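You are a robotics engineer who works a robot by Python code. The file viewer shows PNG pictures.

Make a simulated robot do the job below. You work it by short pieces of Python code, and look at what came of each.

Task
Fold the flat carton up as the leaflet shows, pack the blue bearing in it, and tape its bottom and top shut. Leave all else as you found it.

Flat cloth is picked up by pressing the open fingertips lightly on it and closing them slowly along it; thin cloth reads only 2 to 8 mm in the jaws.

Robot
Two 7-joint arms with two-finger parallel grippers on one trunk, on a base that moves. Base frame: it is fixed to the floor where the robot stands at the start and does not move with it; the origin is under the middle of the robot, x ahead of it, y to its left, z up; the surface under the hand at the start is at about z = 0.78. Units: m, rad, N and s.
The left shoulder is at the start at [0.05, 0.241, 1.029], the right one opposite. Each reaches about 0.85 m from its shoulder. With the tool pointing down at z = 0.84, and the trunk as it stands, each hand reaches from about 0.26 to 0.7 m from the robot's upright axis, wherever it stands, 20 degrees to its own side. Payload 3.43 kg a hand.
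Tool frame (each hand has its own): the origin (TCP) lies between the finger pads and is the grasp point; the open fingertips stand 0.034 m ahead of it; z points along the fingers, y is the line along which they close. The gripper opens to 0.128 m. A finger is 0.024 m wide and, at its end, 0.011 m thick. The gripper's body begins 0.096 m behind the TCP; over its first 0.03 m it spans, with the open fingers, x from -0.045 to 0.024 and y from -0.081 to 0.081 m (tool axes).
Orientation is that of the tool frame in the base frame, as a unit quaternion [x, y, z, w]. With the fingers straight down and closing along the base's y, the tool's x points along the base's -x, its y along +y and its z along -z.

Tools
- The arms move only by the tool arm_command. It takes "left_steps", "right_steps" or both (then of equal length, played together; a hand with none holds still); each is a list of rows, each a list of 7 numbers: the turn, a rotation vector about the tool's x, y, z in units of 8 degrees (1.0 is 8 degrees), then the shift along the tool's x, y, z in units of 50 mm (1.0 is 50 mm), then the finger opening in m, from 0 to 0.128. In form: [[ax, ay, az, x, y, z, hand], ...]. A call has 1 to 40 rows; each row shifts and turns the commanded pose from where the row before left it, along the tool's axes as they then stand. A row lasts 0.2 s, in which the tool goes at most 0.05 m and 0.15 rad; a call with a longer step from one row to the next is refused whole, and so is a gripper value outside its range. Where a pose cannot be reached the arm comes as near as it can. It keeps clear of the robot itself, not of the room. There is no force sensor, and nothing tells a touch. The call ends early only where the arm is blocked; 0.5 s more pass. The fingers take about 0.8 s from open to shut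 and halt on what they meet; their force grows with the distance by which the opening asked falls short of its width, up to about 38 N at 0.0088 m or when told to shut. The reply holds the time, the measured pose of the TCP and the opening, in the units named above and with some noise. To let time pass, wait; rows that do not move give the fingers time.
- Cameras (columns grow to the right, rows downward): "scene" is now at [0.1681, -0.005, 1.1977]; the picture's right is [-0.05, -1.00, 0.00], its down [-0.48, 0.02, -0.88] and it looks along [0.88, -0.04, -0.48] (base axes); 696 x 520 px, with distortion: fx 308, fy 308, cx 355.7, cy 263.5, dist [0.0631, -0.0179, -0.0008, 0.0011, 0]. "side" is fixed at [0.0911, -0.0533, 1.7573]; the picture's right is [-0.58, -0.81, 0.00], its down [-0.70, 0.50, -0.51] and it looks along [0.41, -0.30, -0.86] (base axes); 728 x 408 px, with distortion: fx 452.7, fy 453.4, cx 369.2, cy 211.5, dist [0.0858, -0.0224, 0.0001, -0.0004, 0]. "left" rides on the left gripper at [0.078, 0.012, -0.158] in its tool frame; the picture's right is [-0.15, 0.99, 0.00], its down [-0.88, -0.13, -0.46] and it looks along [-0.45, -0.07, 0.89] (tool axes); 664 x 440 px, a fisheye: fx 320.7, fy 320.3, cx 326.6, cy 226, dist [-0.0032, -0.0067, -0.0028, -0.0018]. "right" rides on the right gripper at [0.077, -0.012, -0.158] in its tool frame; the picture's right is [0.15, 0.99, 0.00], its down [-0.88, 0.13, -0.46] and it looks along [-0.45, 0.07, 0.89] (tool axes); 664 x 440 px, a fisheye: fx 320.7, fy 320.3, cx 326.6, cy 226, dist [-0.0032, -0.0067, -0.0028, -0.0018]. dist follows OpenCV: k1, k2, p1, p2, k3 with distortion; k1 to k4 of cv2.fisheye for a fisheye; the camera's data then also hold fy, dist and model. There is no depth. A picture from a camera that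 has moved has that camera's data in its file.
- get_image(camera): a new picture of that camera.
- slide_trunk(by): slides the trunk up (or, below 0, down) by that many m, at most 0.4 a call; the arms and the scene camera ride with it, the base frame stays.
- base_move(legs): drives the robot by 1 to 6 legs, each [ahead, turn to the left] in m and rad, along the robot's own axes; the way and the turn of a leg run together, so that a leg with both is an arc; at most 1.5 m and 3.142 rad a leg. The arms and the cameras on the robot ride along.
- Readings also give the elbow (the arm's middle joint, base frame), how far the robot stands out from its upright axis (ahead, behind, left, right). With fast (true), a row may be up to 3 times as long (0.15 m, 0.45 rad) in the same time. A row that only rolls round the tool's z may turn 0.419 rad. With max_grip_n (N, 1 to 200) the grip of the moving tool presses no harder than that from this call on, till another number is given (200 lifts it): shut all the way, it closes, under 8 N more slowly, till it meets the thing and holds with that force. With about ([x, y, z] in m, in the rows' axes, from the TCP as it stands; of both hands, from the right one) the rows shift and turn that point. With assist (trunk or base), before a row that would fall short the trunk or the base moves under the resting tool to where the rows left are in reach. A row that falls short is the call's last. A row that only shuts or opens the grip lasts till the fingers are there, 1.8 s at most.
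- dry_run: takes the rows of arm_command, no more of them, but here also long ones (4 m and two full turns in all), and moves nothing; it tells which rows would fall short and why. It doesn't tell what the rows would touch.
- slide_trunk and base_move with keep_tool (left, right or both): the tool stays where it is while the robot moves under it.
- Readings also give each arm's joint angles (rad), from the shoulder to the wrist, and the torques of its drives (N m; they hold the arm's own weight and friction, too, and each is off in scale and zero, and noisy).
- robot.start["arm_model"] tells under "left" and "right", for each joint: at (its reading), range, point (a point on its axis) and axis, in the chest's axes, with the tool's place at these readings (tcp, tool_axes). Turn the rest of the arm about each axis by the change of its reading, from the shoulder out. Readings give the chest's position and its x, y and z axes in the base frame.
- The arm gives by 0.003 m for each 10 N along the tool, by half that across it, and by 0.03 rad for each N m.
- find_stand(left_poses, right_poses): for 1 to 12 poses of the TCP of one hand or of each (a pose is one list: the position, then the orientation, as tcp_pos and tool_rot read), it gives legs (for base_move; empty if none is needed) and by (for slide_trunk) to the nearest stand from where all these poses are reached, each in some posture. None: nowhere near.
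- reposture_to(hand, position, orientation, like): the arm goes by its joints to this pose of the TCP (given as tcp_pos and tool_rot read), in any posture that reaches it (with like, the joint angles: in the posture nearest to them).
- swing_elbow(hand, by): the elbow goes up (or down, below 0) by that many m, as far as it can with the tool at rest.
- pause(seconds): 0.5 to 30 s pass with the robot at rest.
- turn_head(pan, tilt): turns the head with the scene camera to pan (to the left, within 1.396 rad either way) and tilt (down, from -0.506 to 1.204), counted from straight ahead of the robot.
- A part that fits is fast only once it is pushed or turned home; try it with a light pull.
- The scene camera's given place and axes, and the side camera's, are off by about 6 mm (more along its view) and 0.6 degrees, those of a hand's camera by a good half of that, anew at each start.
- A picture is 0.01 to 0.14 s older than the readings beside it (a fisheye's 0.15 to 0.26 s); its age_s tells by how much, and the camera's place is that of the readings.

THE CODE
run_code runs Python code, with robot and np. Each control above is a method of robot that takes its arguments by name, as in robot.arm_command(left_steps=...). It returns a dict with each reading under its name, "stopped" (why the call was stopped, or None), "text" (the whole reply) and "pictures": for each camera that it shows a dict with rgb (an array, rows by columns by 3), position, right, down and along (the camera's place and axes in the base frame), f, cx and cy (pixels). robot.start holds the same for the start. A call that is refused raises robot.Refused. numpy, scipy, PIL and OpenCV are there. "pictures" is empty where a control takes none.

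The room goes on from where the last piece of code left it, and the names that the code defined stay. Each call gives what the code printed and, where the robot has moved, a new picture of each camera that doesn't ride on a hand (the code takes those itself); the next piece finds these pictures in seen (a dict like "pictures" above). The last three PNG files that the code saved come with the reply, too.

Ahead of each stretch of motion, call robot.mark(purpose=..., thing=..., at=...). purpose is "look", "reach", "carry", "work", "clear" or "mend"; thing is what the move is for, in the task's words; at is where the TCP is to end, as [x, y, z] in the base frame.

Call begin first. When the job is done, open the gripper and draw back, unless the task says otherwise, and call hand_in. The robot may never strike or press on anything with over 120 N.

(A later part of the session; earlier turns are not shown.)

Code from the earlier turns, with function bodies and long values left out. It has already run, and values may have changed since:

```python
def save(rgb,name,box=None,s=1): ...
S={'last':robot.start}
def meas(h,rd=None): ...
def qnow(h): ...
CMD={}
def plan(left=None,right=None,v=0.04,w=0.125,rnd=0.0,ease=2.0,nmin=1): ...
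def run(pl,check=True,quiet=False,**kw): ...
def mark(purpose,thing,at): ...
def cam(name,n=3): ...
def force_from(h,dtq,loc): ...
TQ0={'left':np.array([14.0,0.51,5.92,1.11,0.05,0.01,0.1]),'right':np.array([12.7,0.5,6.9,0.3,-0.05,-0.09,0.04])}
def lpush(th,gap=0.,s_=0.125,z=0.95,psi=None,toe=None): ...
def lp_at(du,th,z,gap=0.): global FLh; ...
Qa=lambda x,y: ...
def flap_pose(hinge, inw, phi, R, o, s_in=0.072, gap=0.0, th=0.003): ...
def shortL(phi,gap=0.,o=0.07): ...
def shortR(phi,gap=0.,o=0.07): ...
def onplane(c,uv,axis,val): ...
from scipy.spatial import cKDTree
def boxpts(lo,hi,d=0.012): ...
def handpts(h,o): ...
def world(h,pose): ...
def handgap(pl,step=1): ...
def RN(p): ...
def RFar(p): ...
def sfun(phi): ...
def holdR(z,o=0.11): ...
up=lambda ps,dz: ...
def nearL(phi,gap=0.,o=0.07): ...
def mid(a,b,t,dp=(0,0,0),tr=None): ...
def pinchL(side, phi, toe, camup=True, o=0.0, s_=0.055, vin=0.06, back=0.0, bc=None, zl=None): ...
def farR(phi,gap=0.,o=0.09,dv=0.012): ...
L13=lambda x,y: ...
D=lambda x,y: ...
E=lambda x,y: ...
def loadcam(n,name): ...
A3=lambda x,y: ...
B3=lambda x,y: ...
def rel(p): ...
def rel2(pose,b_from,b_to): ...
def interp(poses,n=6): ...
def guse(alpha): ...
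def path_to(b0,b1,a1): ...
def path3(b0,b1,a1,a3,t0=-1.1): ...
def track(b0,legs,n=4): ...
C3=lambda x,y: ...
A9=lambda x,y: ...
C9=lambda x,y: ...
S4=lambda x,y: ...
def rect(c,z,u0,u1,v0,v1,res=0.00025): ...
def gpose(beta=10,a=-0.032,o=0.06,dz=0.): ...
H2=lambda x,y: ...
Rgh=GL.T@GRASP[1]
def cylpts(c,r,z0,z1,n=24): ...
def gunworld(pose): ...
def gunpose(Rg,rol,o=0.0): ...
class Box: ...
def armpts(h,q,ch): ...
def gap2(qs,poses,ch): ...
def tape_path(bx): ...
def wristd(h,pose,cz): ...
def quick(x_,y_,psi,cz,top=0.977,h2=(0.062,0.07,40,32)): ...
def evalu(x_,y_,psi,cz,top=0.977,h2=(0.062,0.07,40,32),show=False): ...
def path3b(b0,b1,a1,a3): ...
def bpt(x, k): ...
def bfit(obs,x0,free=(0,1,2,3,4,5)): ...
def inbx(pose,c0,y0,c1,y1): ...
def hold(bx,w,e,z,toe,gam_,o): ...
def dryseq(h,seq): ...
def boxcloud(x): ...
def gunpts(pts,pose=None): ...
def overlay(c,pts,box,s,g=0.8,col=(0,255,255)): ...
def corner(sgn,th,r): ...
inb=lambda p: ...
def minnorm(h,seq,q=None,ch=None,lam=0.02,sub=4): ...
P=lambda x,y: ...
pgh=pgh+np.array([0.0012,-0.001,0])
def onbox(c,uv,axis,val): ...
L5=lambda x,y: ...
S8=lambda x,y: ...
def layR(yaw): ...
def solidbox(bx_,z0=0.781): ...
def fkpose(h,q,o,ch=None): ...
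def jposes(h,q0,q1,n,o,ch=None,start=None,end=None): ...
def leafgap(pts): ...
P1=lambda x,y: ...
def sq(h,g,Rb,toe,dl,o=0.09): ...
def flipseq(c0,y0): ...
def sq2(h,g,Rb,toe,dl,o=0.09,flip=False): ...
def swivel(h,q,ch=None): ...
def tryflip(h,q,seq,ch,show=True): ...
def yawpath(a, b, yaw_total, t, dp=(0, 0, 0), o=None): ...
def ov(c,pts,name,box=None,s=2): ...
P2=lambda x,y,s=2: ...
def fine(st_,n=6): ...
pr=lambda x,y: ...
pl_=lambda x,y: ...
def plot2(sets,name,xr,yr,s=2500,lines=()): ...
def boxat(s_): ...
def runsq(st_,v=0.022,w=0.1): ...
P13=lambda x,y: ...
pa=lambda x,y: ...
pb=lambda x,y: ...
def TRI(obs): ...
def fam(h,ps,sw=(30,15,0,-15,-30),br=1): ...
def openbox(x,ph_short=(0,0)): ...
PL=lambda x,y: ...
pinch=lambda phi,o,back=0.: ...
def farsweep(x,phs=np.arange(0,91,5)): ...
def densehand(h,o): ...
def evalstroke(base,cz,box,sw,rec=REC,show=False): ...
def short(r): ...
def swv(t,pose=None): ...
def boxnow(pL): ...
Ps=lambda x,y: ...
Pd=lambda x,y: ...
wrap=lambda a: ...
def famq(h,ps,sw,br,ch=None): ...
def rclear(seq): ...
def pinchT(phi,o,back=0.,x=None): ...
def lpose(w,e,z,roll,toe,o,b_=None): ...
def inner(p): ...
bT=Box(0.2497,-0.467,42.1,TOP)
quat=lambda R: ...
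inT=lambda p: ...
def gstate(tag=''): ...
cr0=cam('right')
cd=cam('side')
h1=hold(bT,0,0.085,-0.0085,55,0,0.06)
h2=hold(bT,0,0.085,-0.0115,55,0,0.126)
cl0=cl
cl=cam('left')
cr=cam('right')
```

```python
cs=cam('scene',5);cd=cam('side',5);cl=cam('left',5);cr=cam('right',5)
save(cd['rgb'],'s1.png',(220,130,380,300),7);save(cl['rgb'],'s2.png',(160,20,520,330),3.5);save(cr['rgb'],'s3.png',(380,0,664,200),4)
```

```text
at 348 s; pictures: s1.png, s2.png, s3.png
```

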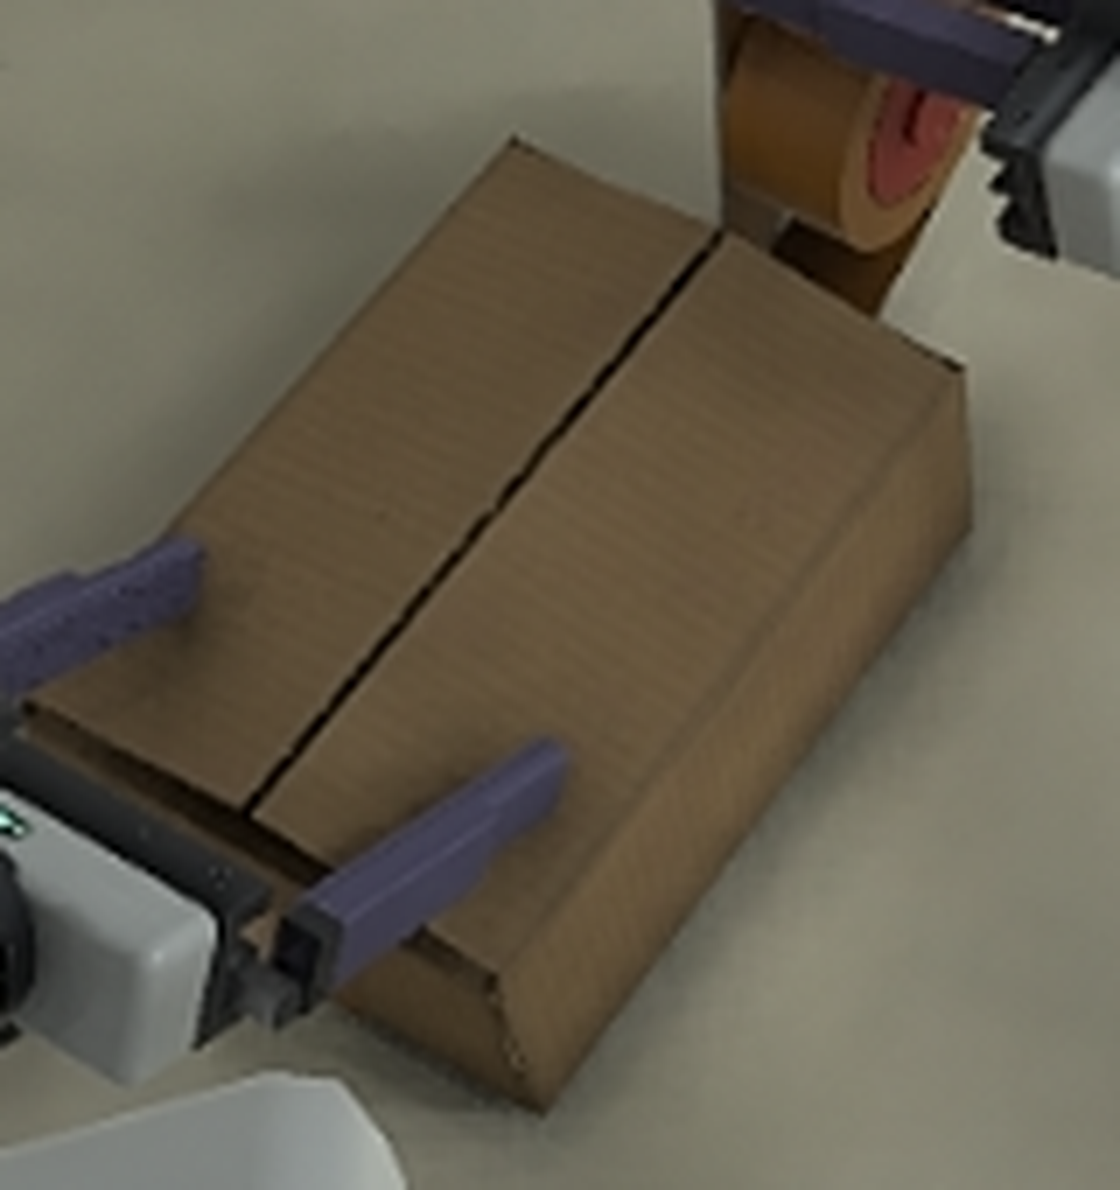

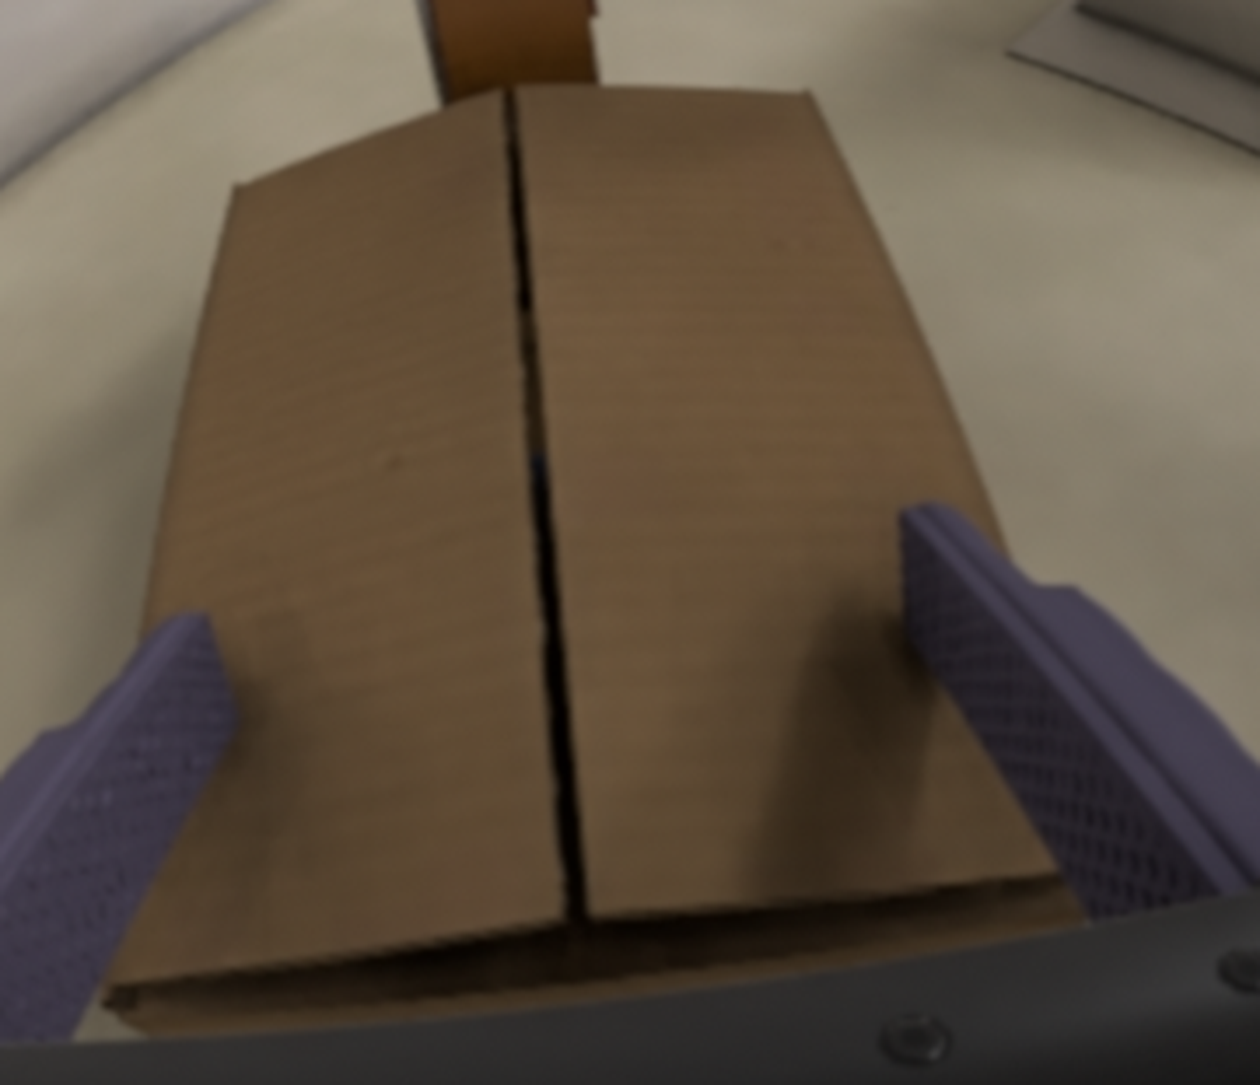

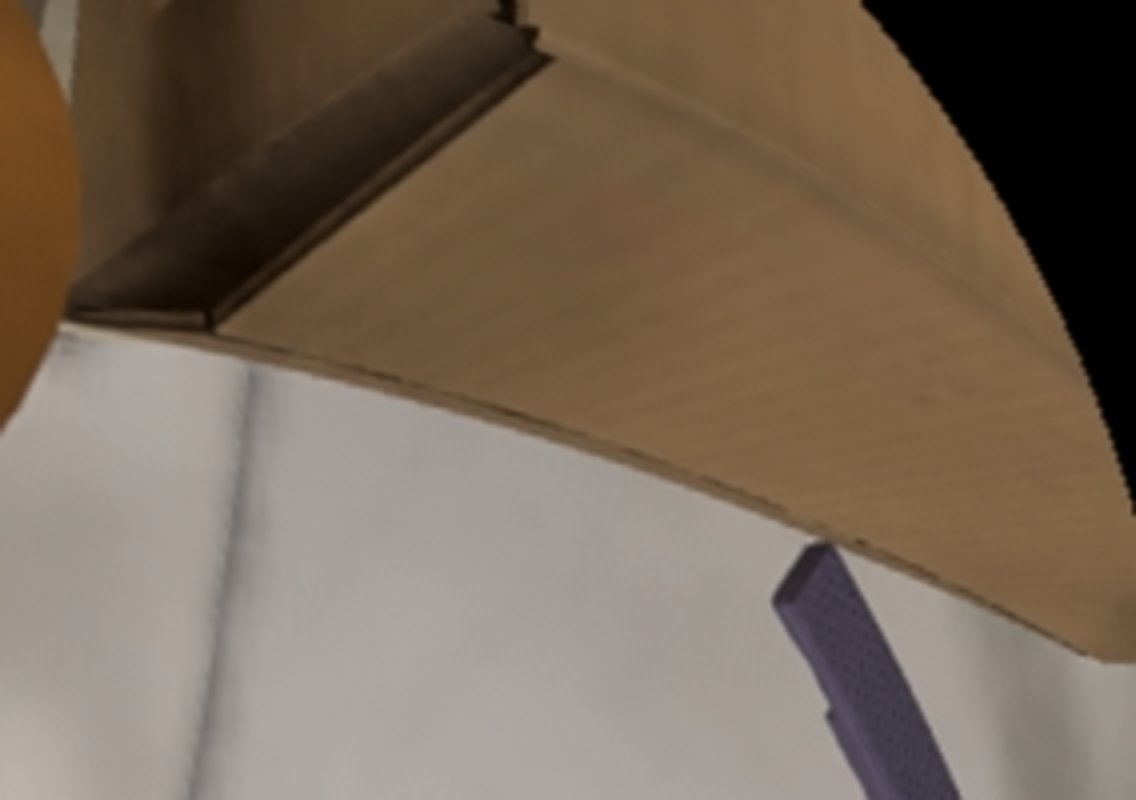

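```python
D7=lambda x,y:P2(x,y,7)+[220,130];L35=lambda x,y:P2(x,y,3.5)+[160,20];R4=lambda x,y:P2(x,y,4)+[380,0]
for nm,ob in(('seam far',[(cd,D7(724,231)),(cl,L35(510,86)),(cr,R4(213,332))]),('seam near',[(cd,D7(248,814)),(cl,L35(577,917))]),
 ('far,-w flap hinge',[(cd,D7(958,374)),(cl,L35(803,95)),(cr,R4(550,58))]),('far,+w corner',[(cd,D7(513,140)),(cl,L35(235,186)),(cr,R4(62,320))]),('near,+w',[(cd,D7(27,705)),(cl,L35(108,990))])):
    p,r=TRI(ob);print(nm,np.round(inT(p),4),r)
```

```text
seam far [ 0.    -0.12   0.009] [0.0014, 0.0013, 0.0009]
seam near [-0.001  0.133  0.008] [0.0001, 0.0001]
far,-w flap hinge [-0.089 -0.121 -0.006] [0.001, 0.0005, 0.0014]
far,+w corner [ 0.092 -0.122 -0.007] [0.0011, 0.0014, 0.0014]
near,+w [0.075 0.141 0.016] [0.0007, 0.0007]
at 348 s; pictures: none, as the robot has not moved
```

```python
c_=bT.p(0,0.0065,0);bT=Box(c_[0],c_[1],42.1,0.887)
gstate('new frame')
h3=hold(bT,0,0.0785,-0.0155,55,0,0.126)
mark('work','carton tape',bT.gun(-0.129,-0.014,92)[0])
pl=plan(left=[h3,h3,h3],right=[bT.gun(-0.1285,-0.086,95),bT.gun(-0.1285,-0.05,94),bT.gun(-0.129,-0.014,92)],v=[0.003,0.008,0.008])
run(pl,quiet=True);gstate('wall top')
cs=cam('scene');cd=cam('side');cl=cam('left')
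save(cd['rgb'],'s1.png',(220,90,400,300),6);save(cl['rgb'],'s2.png',(160,0,520,330),3.5)
```

```text
new frame roller [-0.001 -0.144 -0.092] cmd [ 0.    -0.129 -0.091] open 0.0218 tq [16.44 -1.88  3.34  7.74  3.04 -0.68  1.13] 
     left tip [0.001 0.076 0.002] [5.95, -1.14, -0.92, 1.15, 0.38, 1.31, 0.11]
wall top roller [-0.002 -0.139 -0.015] cmd [ 0.    -0.129 -0.014] open 0.0222 tq [16.74 -1.66  4.85  6.96  2.92  0.51  0.85] 
     left tip [ 0.002  0.075 -0.002] [3.42, -1.65, -3.79, 2.41, 0.64, 2.02, 0.04]
at 351 s; pictures: scene, side, s1.png, s2.png
```

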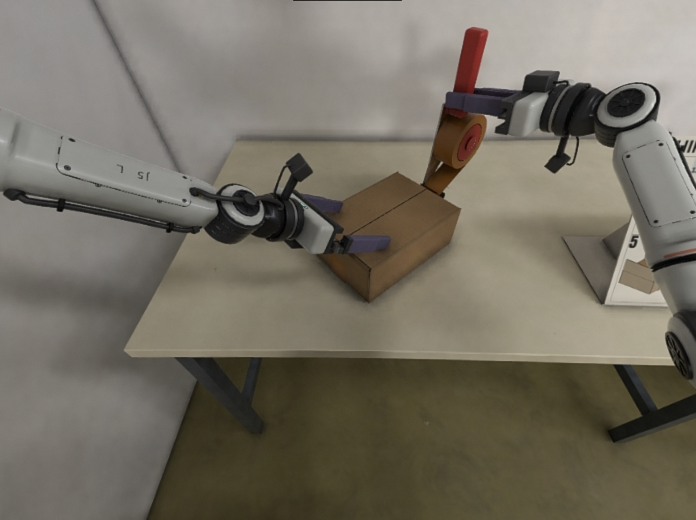

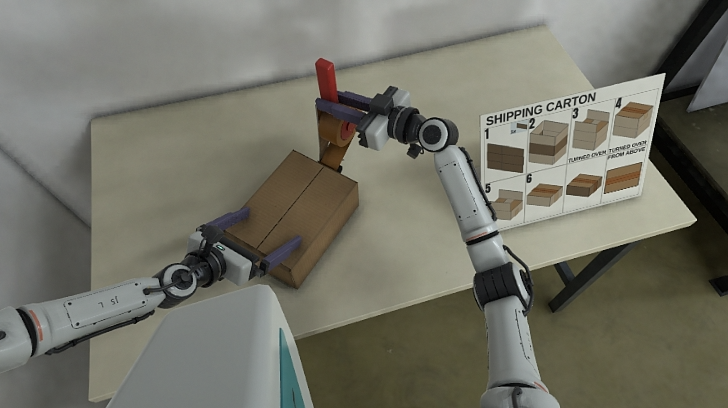

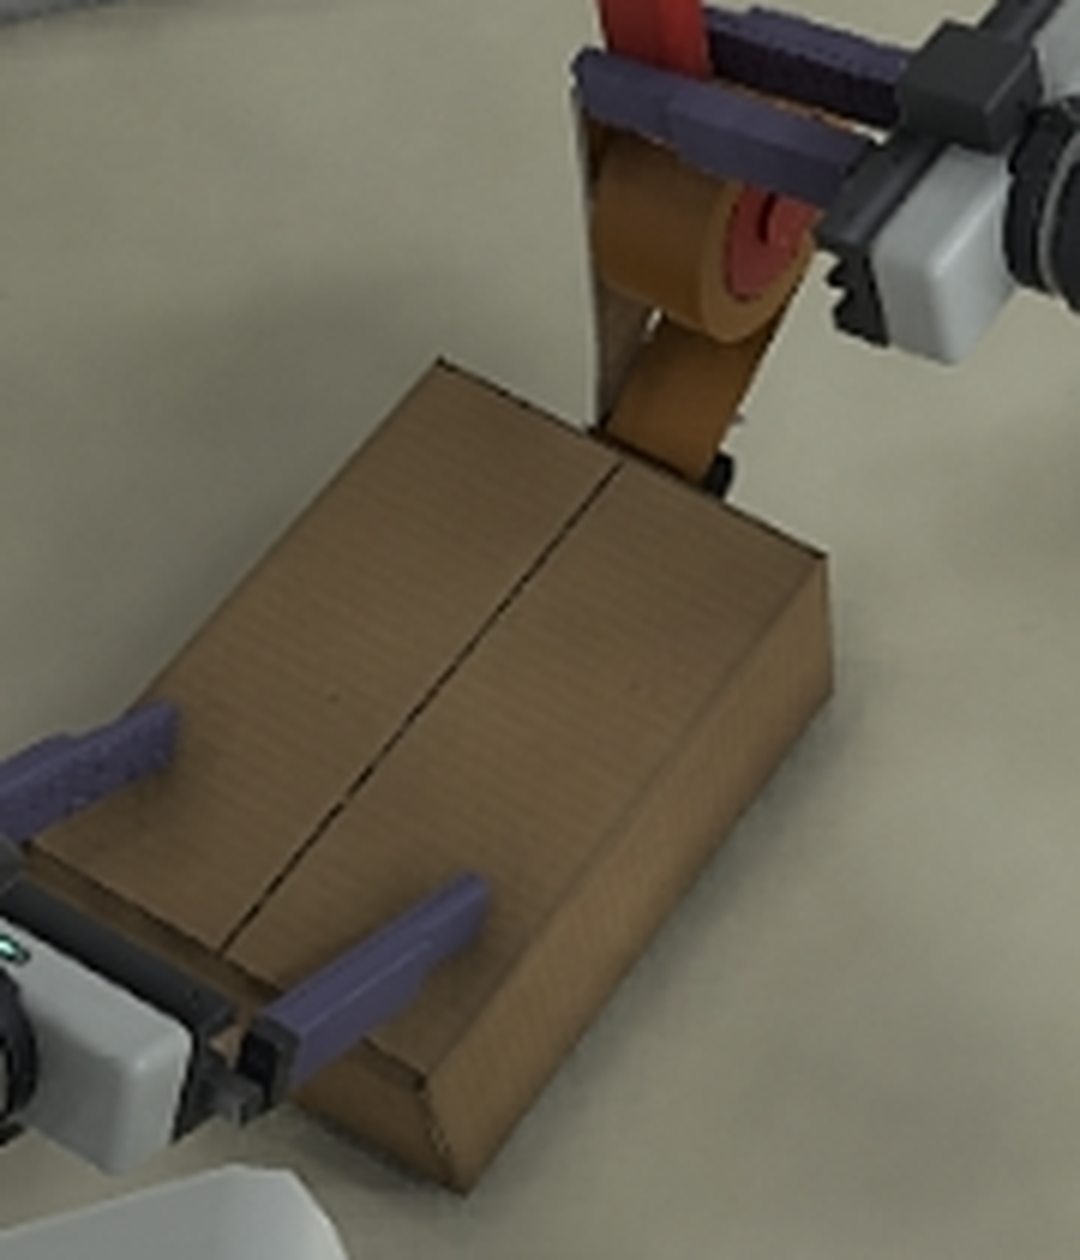

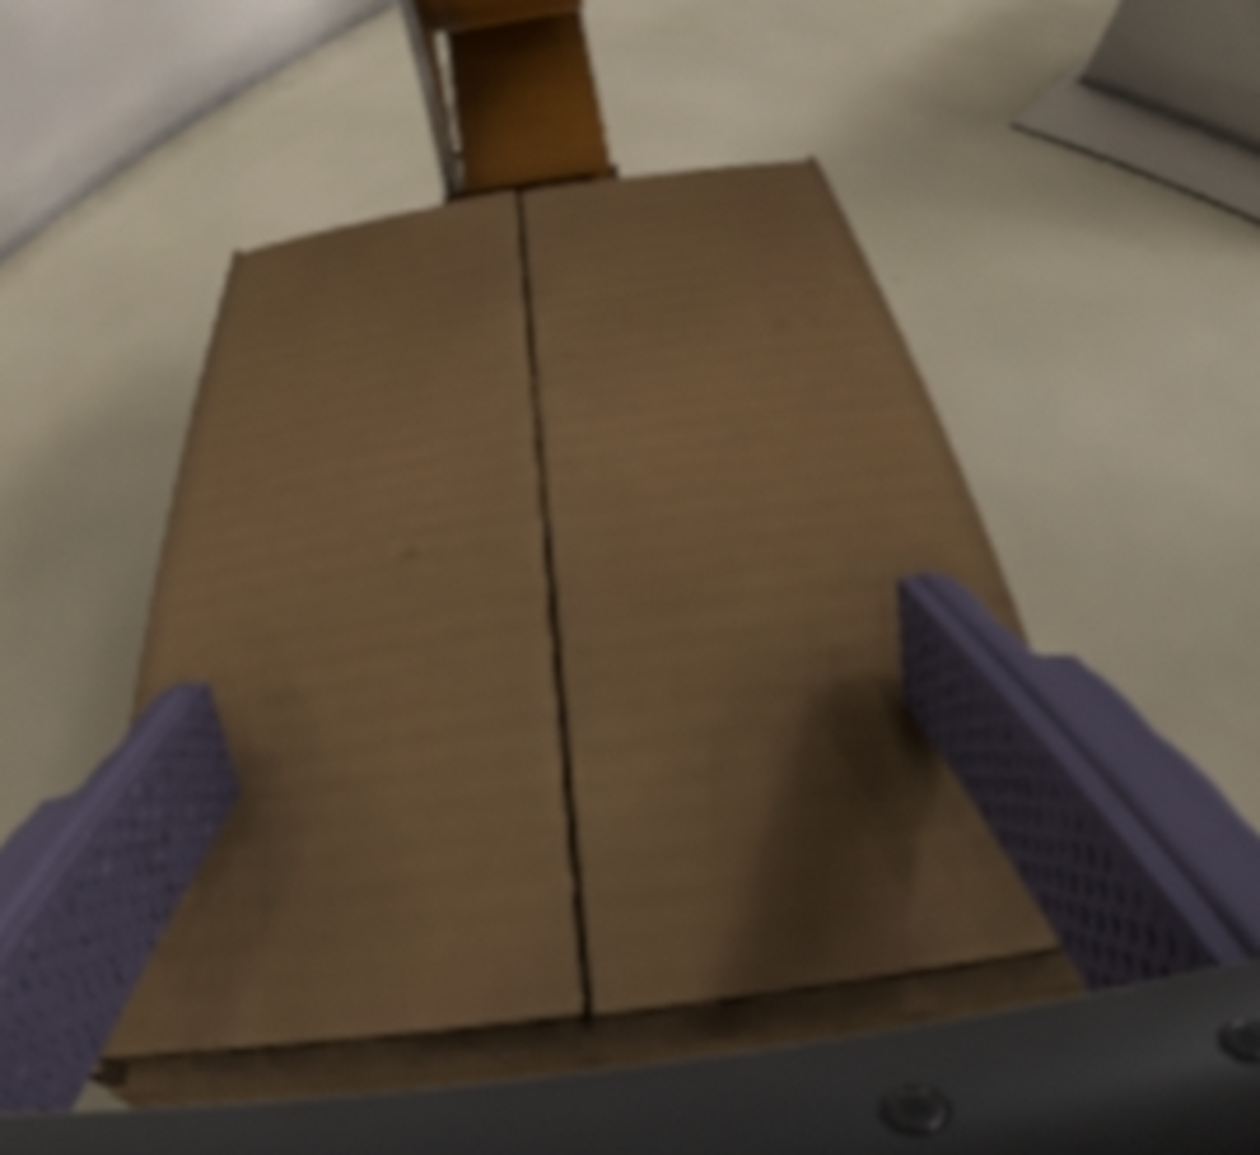

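```python
seq=[bT.gun(-0.131,-0.005,90,0.001),bT.gun(-0.131,0.002,86,0.001),bT.gun(-0.126,0.0055,80,0.001),bT.gun(-0.112,0.005,74,0.001),bT.gun(-0.07,0.005,69,0.001),bT.gun(-0.02,0.005,66,0.001)]
pl=plan(right=seq,v=0.016,w=0.07)
print(len(pl['right']),handgap(pl).min(),cKDTree(world('left',CMD['left'])).query(gunworld(seq[-1]))[0].min())
mark('work','carton tape',seq[-1][0])
run(pl,quiet=True);gstate('mid');print(qnow('right'))
cs=cam('scene');cd=cam('side');cl=cam('left')
save(cd['rgb'],'s1.png',(200,70,400,300),5);save(cl['rgb'],'s2.png',(160,0,520,330),3.5);save(cs['rgb'],'s3.png',(280,60,500,310),5)
```

```text
15 0.076 0.08080354931493333
mid roller [ 0.001 -0.02   0.011] cmd [ 0.001 -0.02   0.005] open 0.0218 tq [9.89 0.56 3.82 2.79 0.37 0.37 0.33] 
     left tip [ 0.001  0.074 -0.003] [4.35, -1.06, -3.31, 2.35, 0.52, 1.89, -0.01]
[ 0.719  0.41  -0.529  1.916  0.623 -0.846 -0.246]
at 354 s; pictures: scene, side, s1.png, s2.png, s3.png
```

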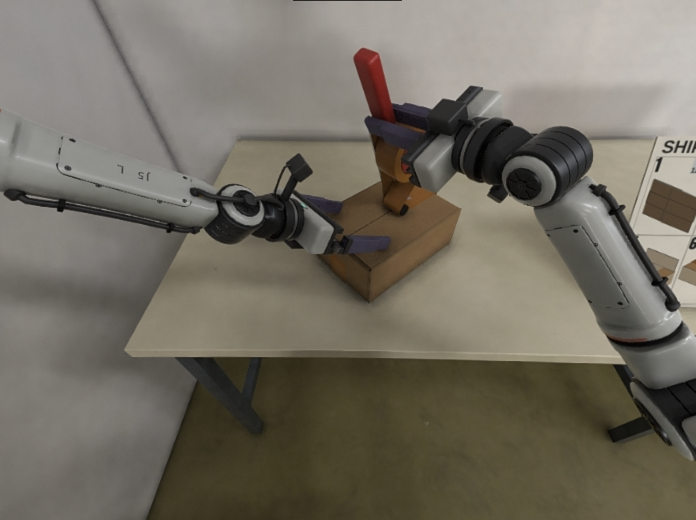

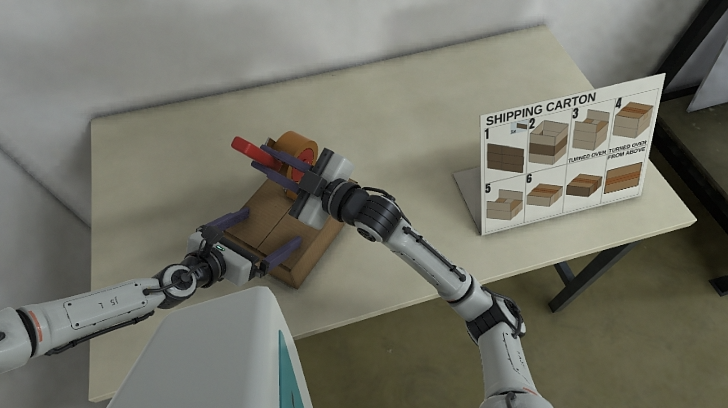

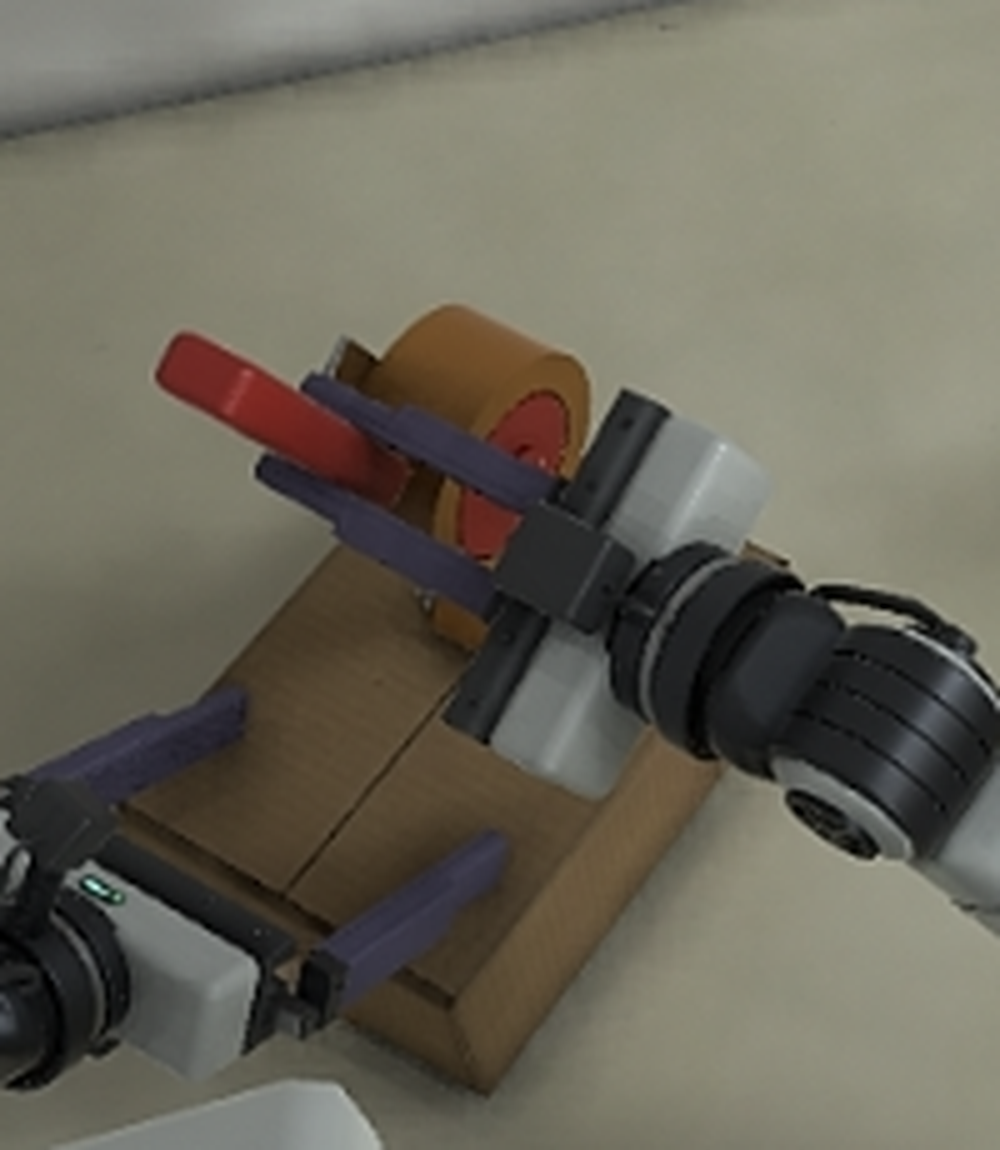

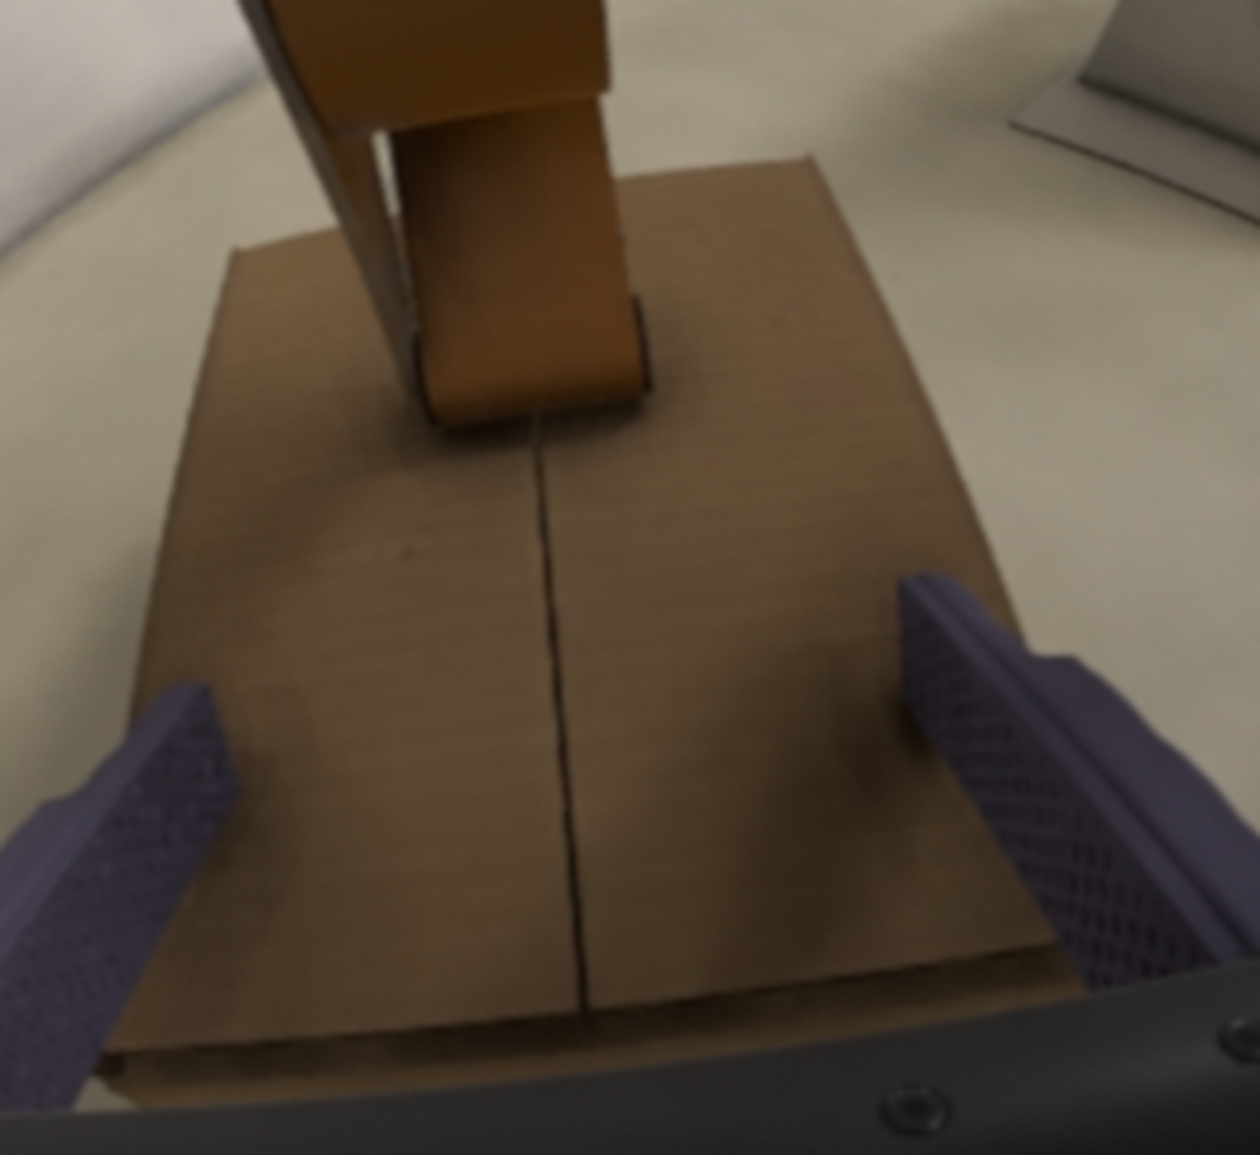

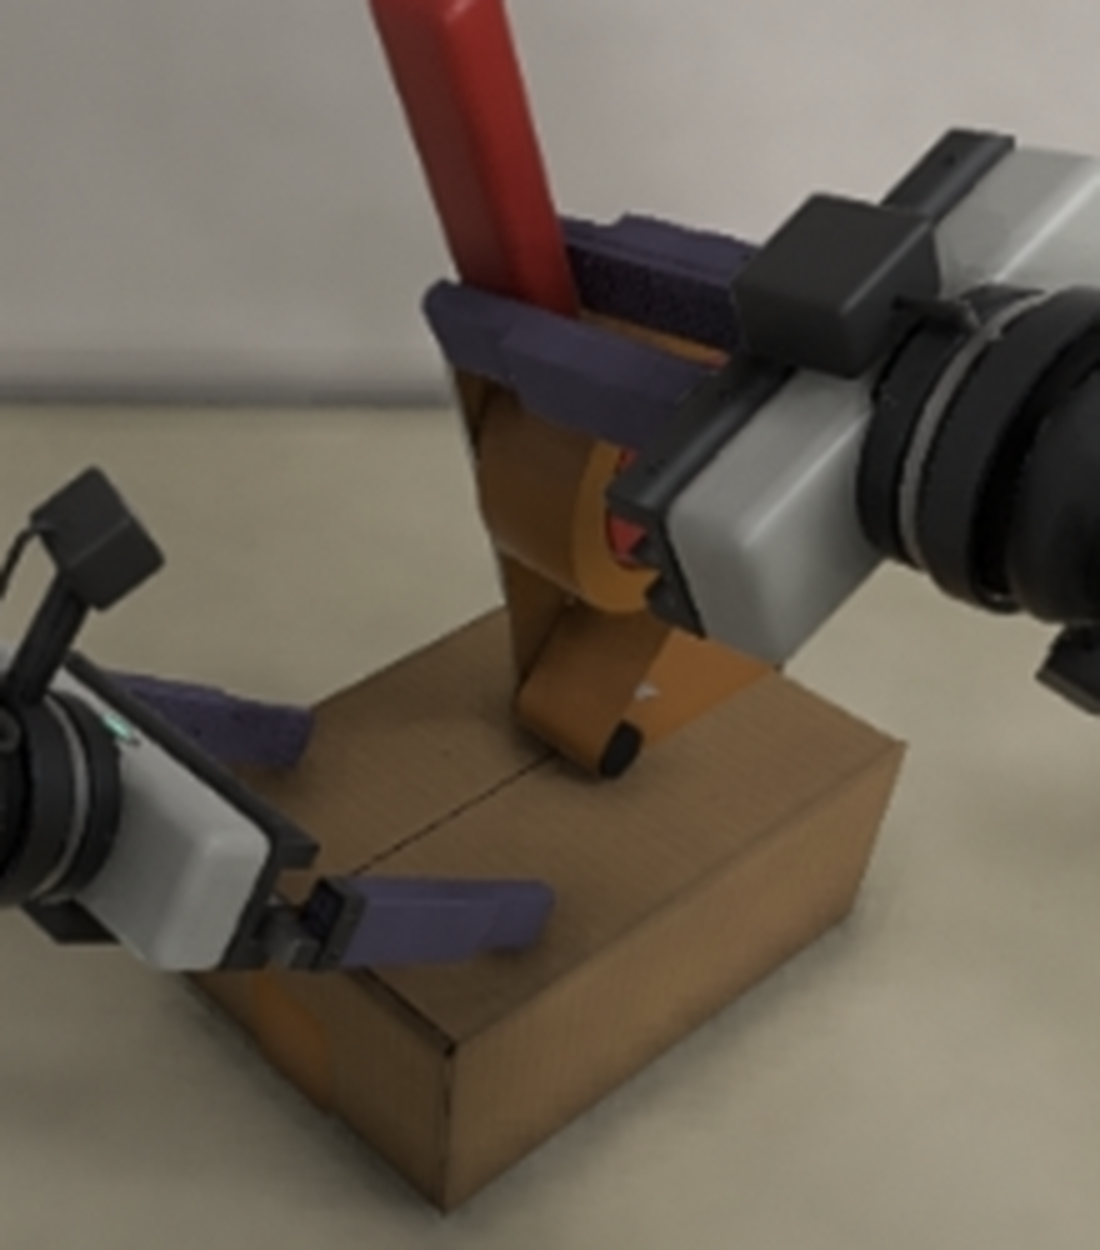

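```python
H2=hold(bT,0.066,0.078,-0.014,60,36,0.004)
a1=hold(bT,0.002,0.082,0.014,55,2,0.11);a2=hold(bT,0.04,0.084,0.02,58,20,0.04);a3=hold(bT,0.066,0.079,0.008,60,35,0.004)
pl=plan(left=[a1,a2,a3,H2],v=[0.015,0.025,0.025,0.01],w=0.11,rnd=0.2)
kg=cKDTree(np.concatenate([gunworld(CMD['right']),world('right',(CMD['right'][0],CMD['right'][1],0.022))]))
print(len(pl['left']),min(kg.query(world('left',p))[0].min() for p in pl['left']))
REST=[(0.05,.005,54),(0.122,.005,43),(0.138,0.0055,39),(0.146,-0.002,36),(0.145,-0.0095,35),(0.1355,-0.012,35),(0.135,-0.03,34),(0.135,-0.053,33)]
CUT=[(0.136,-0.053,43),(0.136,-0.053,52),(0.139,-0.052,60),(0.1415,-0.051,66)]
kl_=cKDTree(world('left',H2))
print(np.round([kl_.query(np.concatenate([gunworld(bT.gun(*r)),world('right',bT.gun(*r)[:2]+(0.022,))]))[0].min() for r in REST+CUT],3))
mark('reach','carton',H2[0])
run(pl,quiet=True);gstate('hold2');print(qnow('left'))
print(dryseq('right',[bT.gun(*r) for r in REST+CUT])[:300])
```

```text
11 0.06885945226049982
[0.024 0.029 0.029 0.03  0.028 0.03  0.027 0.032 0.028 0.03  0.028 0.032]
hold2 roller [ 0.001 -0.02   0.011] cmd [ 0.001 -0.02   0.005] open 0.0218 tq [10.04  0.2   3.48  2.54  0.3   0.21  0.21] 
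     left tip [ 0.064  0.076 -0.003] [6.99, 1.31, -2.28, 0.64, -2.4, -0.2, 0.12]
[ 1.412  0.361 -1.777  0.654 -0.298  1.114 -1.651]
every row is in reach
at 357 s; pictures: scene, side
```

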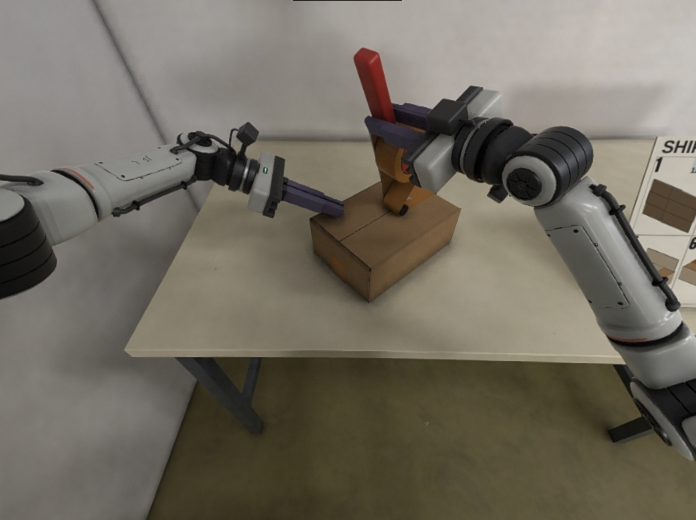

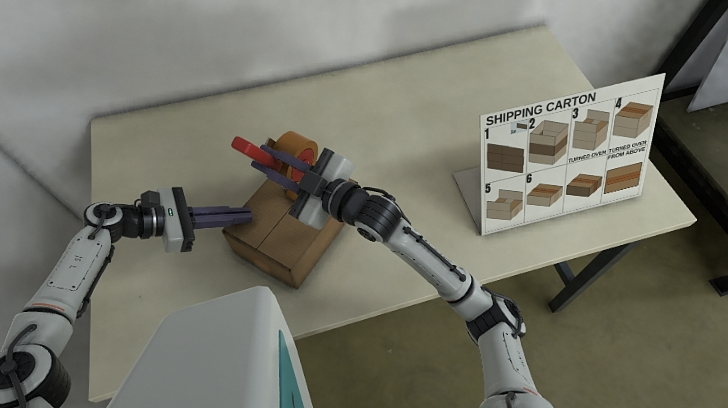

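```python
seq=[bT.gun(*r,0.001) for r in REST[:5]]
mark('work','carton tape',seq[-1][0])
run(plan(right=seq,v=[0.016,0.016,0.01,0.007,0.007],w=0.07),quiet=True);gstate('edge')
cs=cam('scene');cd=cam('side');cl=cam('left')
save(cl['rgb'],'s2.png',None,2);save(cs['rgb'],'s3.png',(240,80,500,320),5)
```

```text
edge roller [ 0.001  0.147 -0.011] cmd [ 0.001  0.145 -0.009] open 0.0218 tq [ 9.72 -6.22  5.11  5.9  -2.07  1.14 -0.51] 
     left tip [ 0.064  0.076 -0.003] [6.94, 0.95, -2.15, 0.1, -2.48, -0.17, 0.13]
at 363 s; pictures: scene, side, s2.png, s3.png
```

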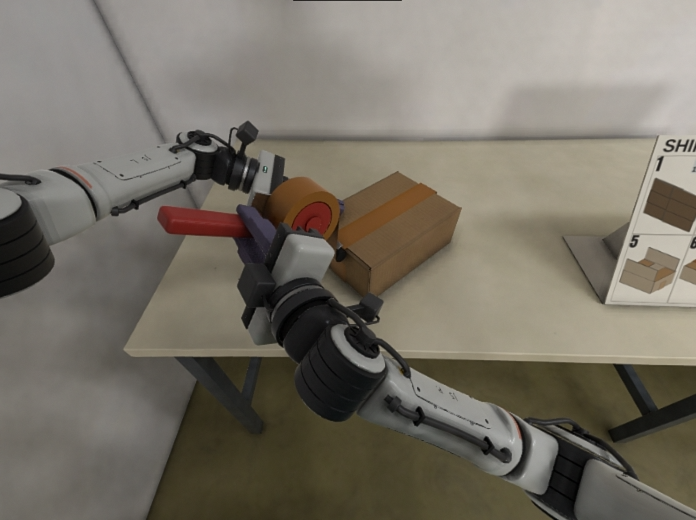

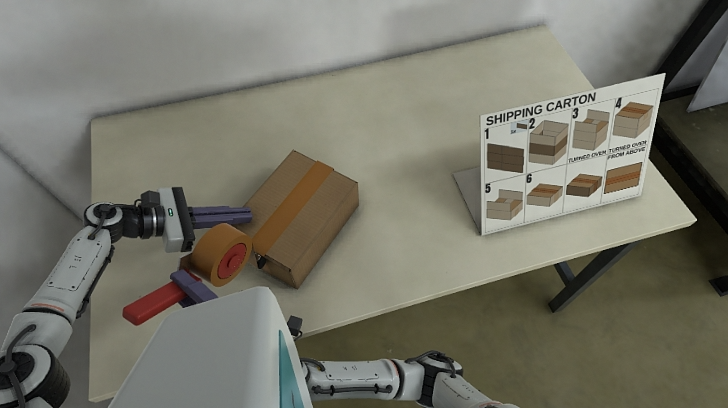

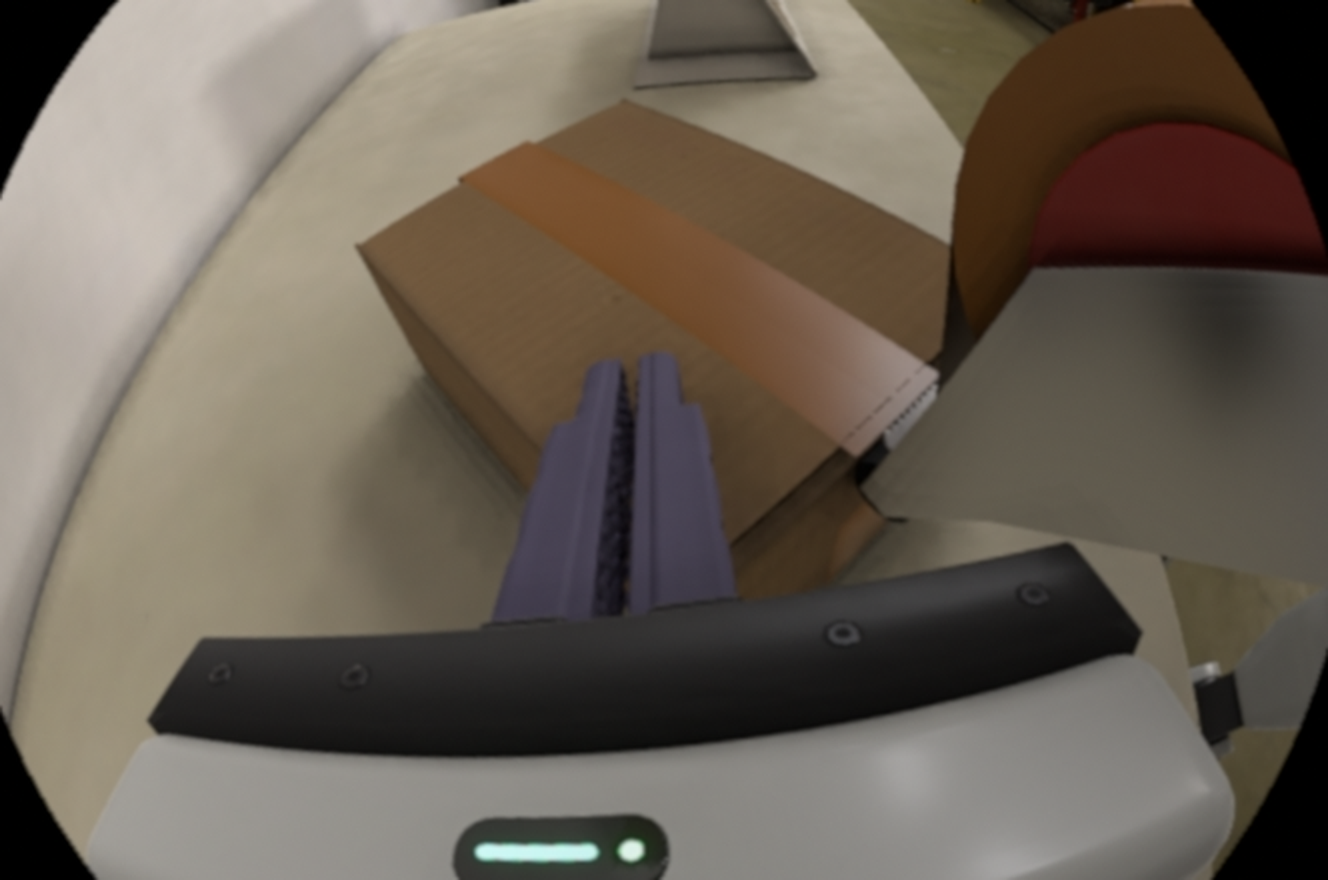

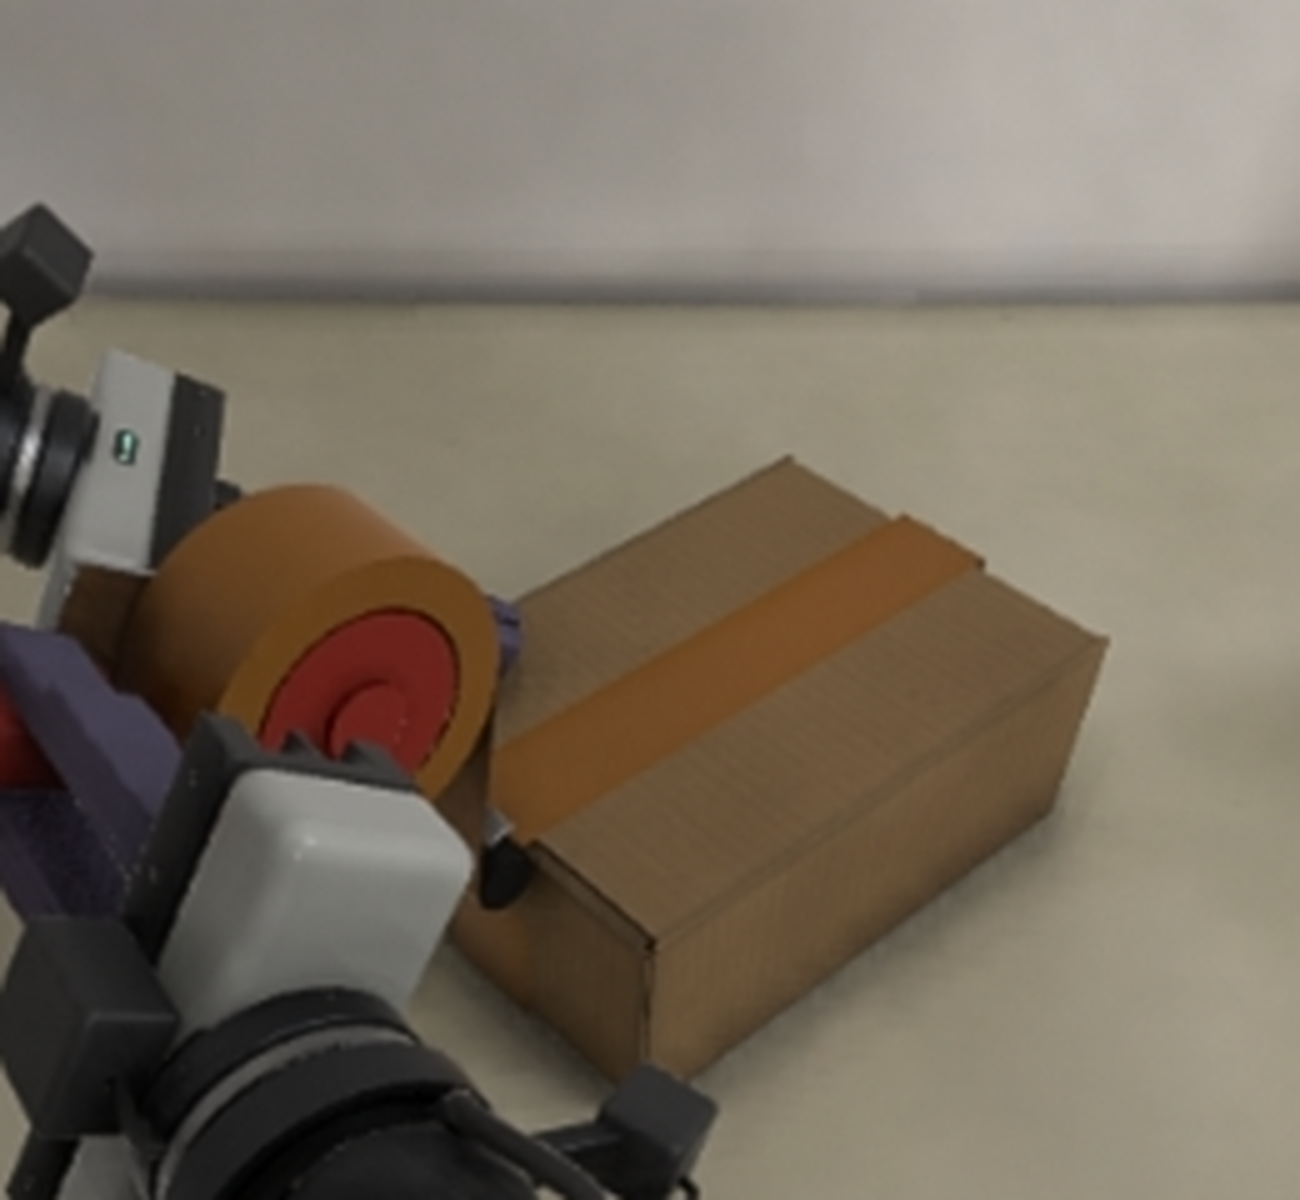

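```python
seq=[bT.gun(0.136,-0.006,35,0.001),bT.gun(0.1355,-0.012,35,0.001),bT.gun(0.1355,-0.03,34,0.001),bT.gun(0.1355,-0.05,33,0.001)]
mark('work','carton tape',seq[-1][0])
run(plan(right=seq,v=[0.005,0.006,0.008,0.008],w=0.07),quiet=True);gstate('wall')
cs=cam('scene',5);cd=cam('side',5);cl=cam('left',5)
save(cl['rgb'],'s2.png',(330,120,620,330),4);save(cs['rgb'],'s3.png',(270,180,420,320),8);save(cd['rgb'],'s1.png',(190,190,330,310),8)
```

```text
wall roller [ 0.004  0.143 -0.055] cmd [ 0.001  0.136 -0.05 ] open 0.0219 tq [10.31 -3.44  6.76  5.08 -3.13  0.1  -1.1 ] 
     left tip [ 0.064  0.076 -0.003] [7.33, 1.12, -2.45, 0.12, -2.47, -0.18, 0.11]
at 365 s; pictures: scene, side, s2.png, s3.png, s1.png
```

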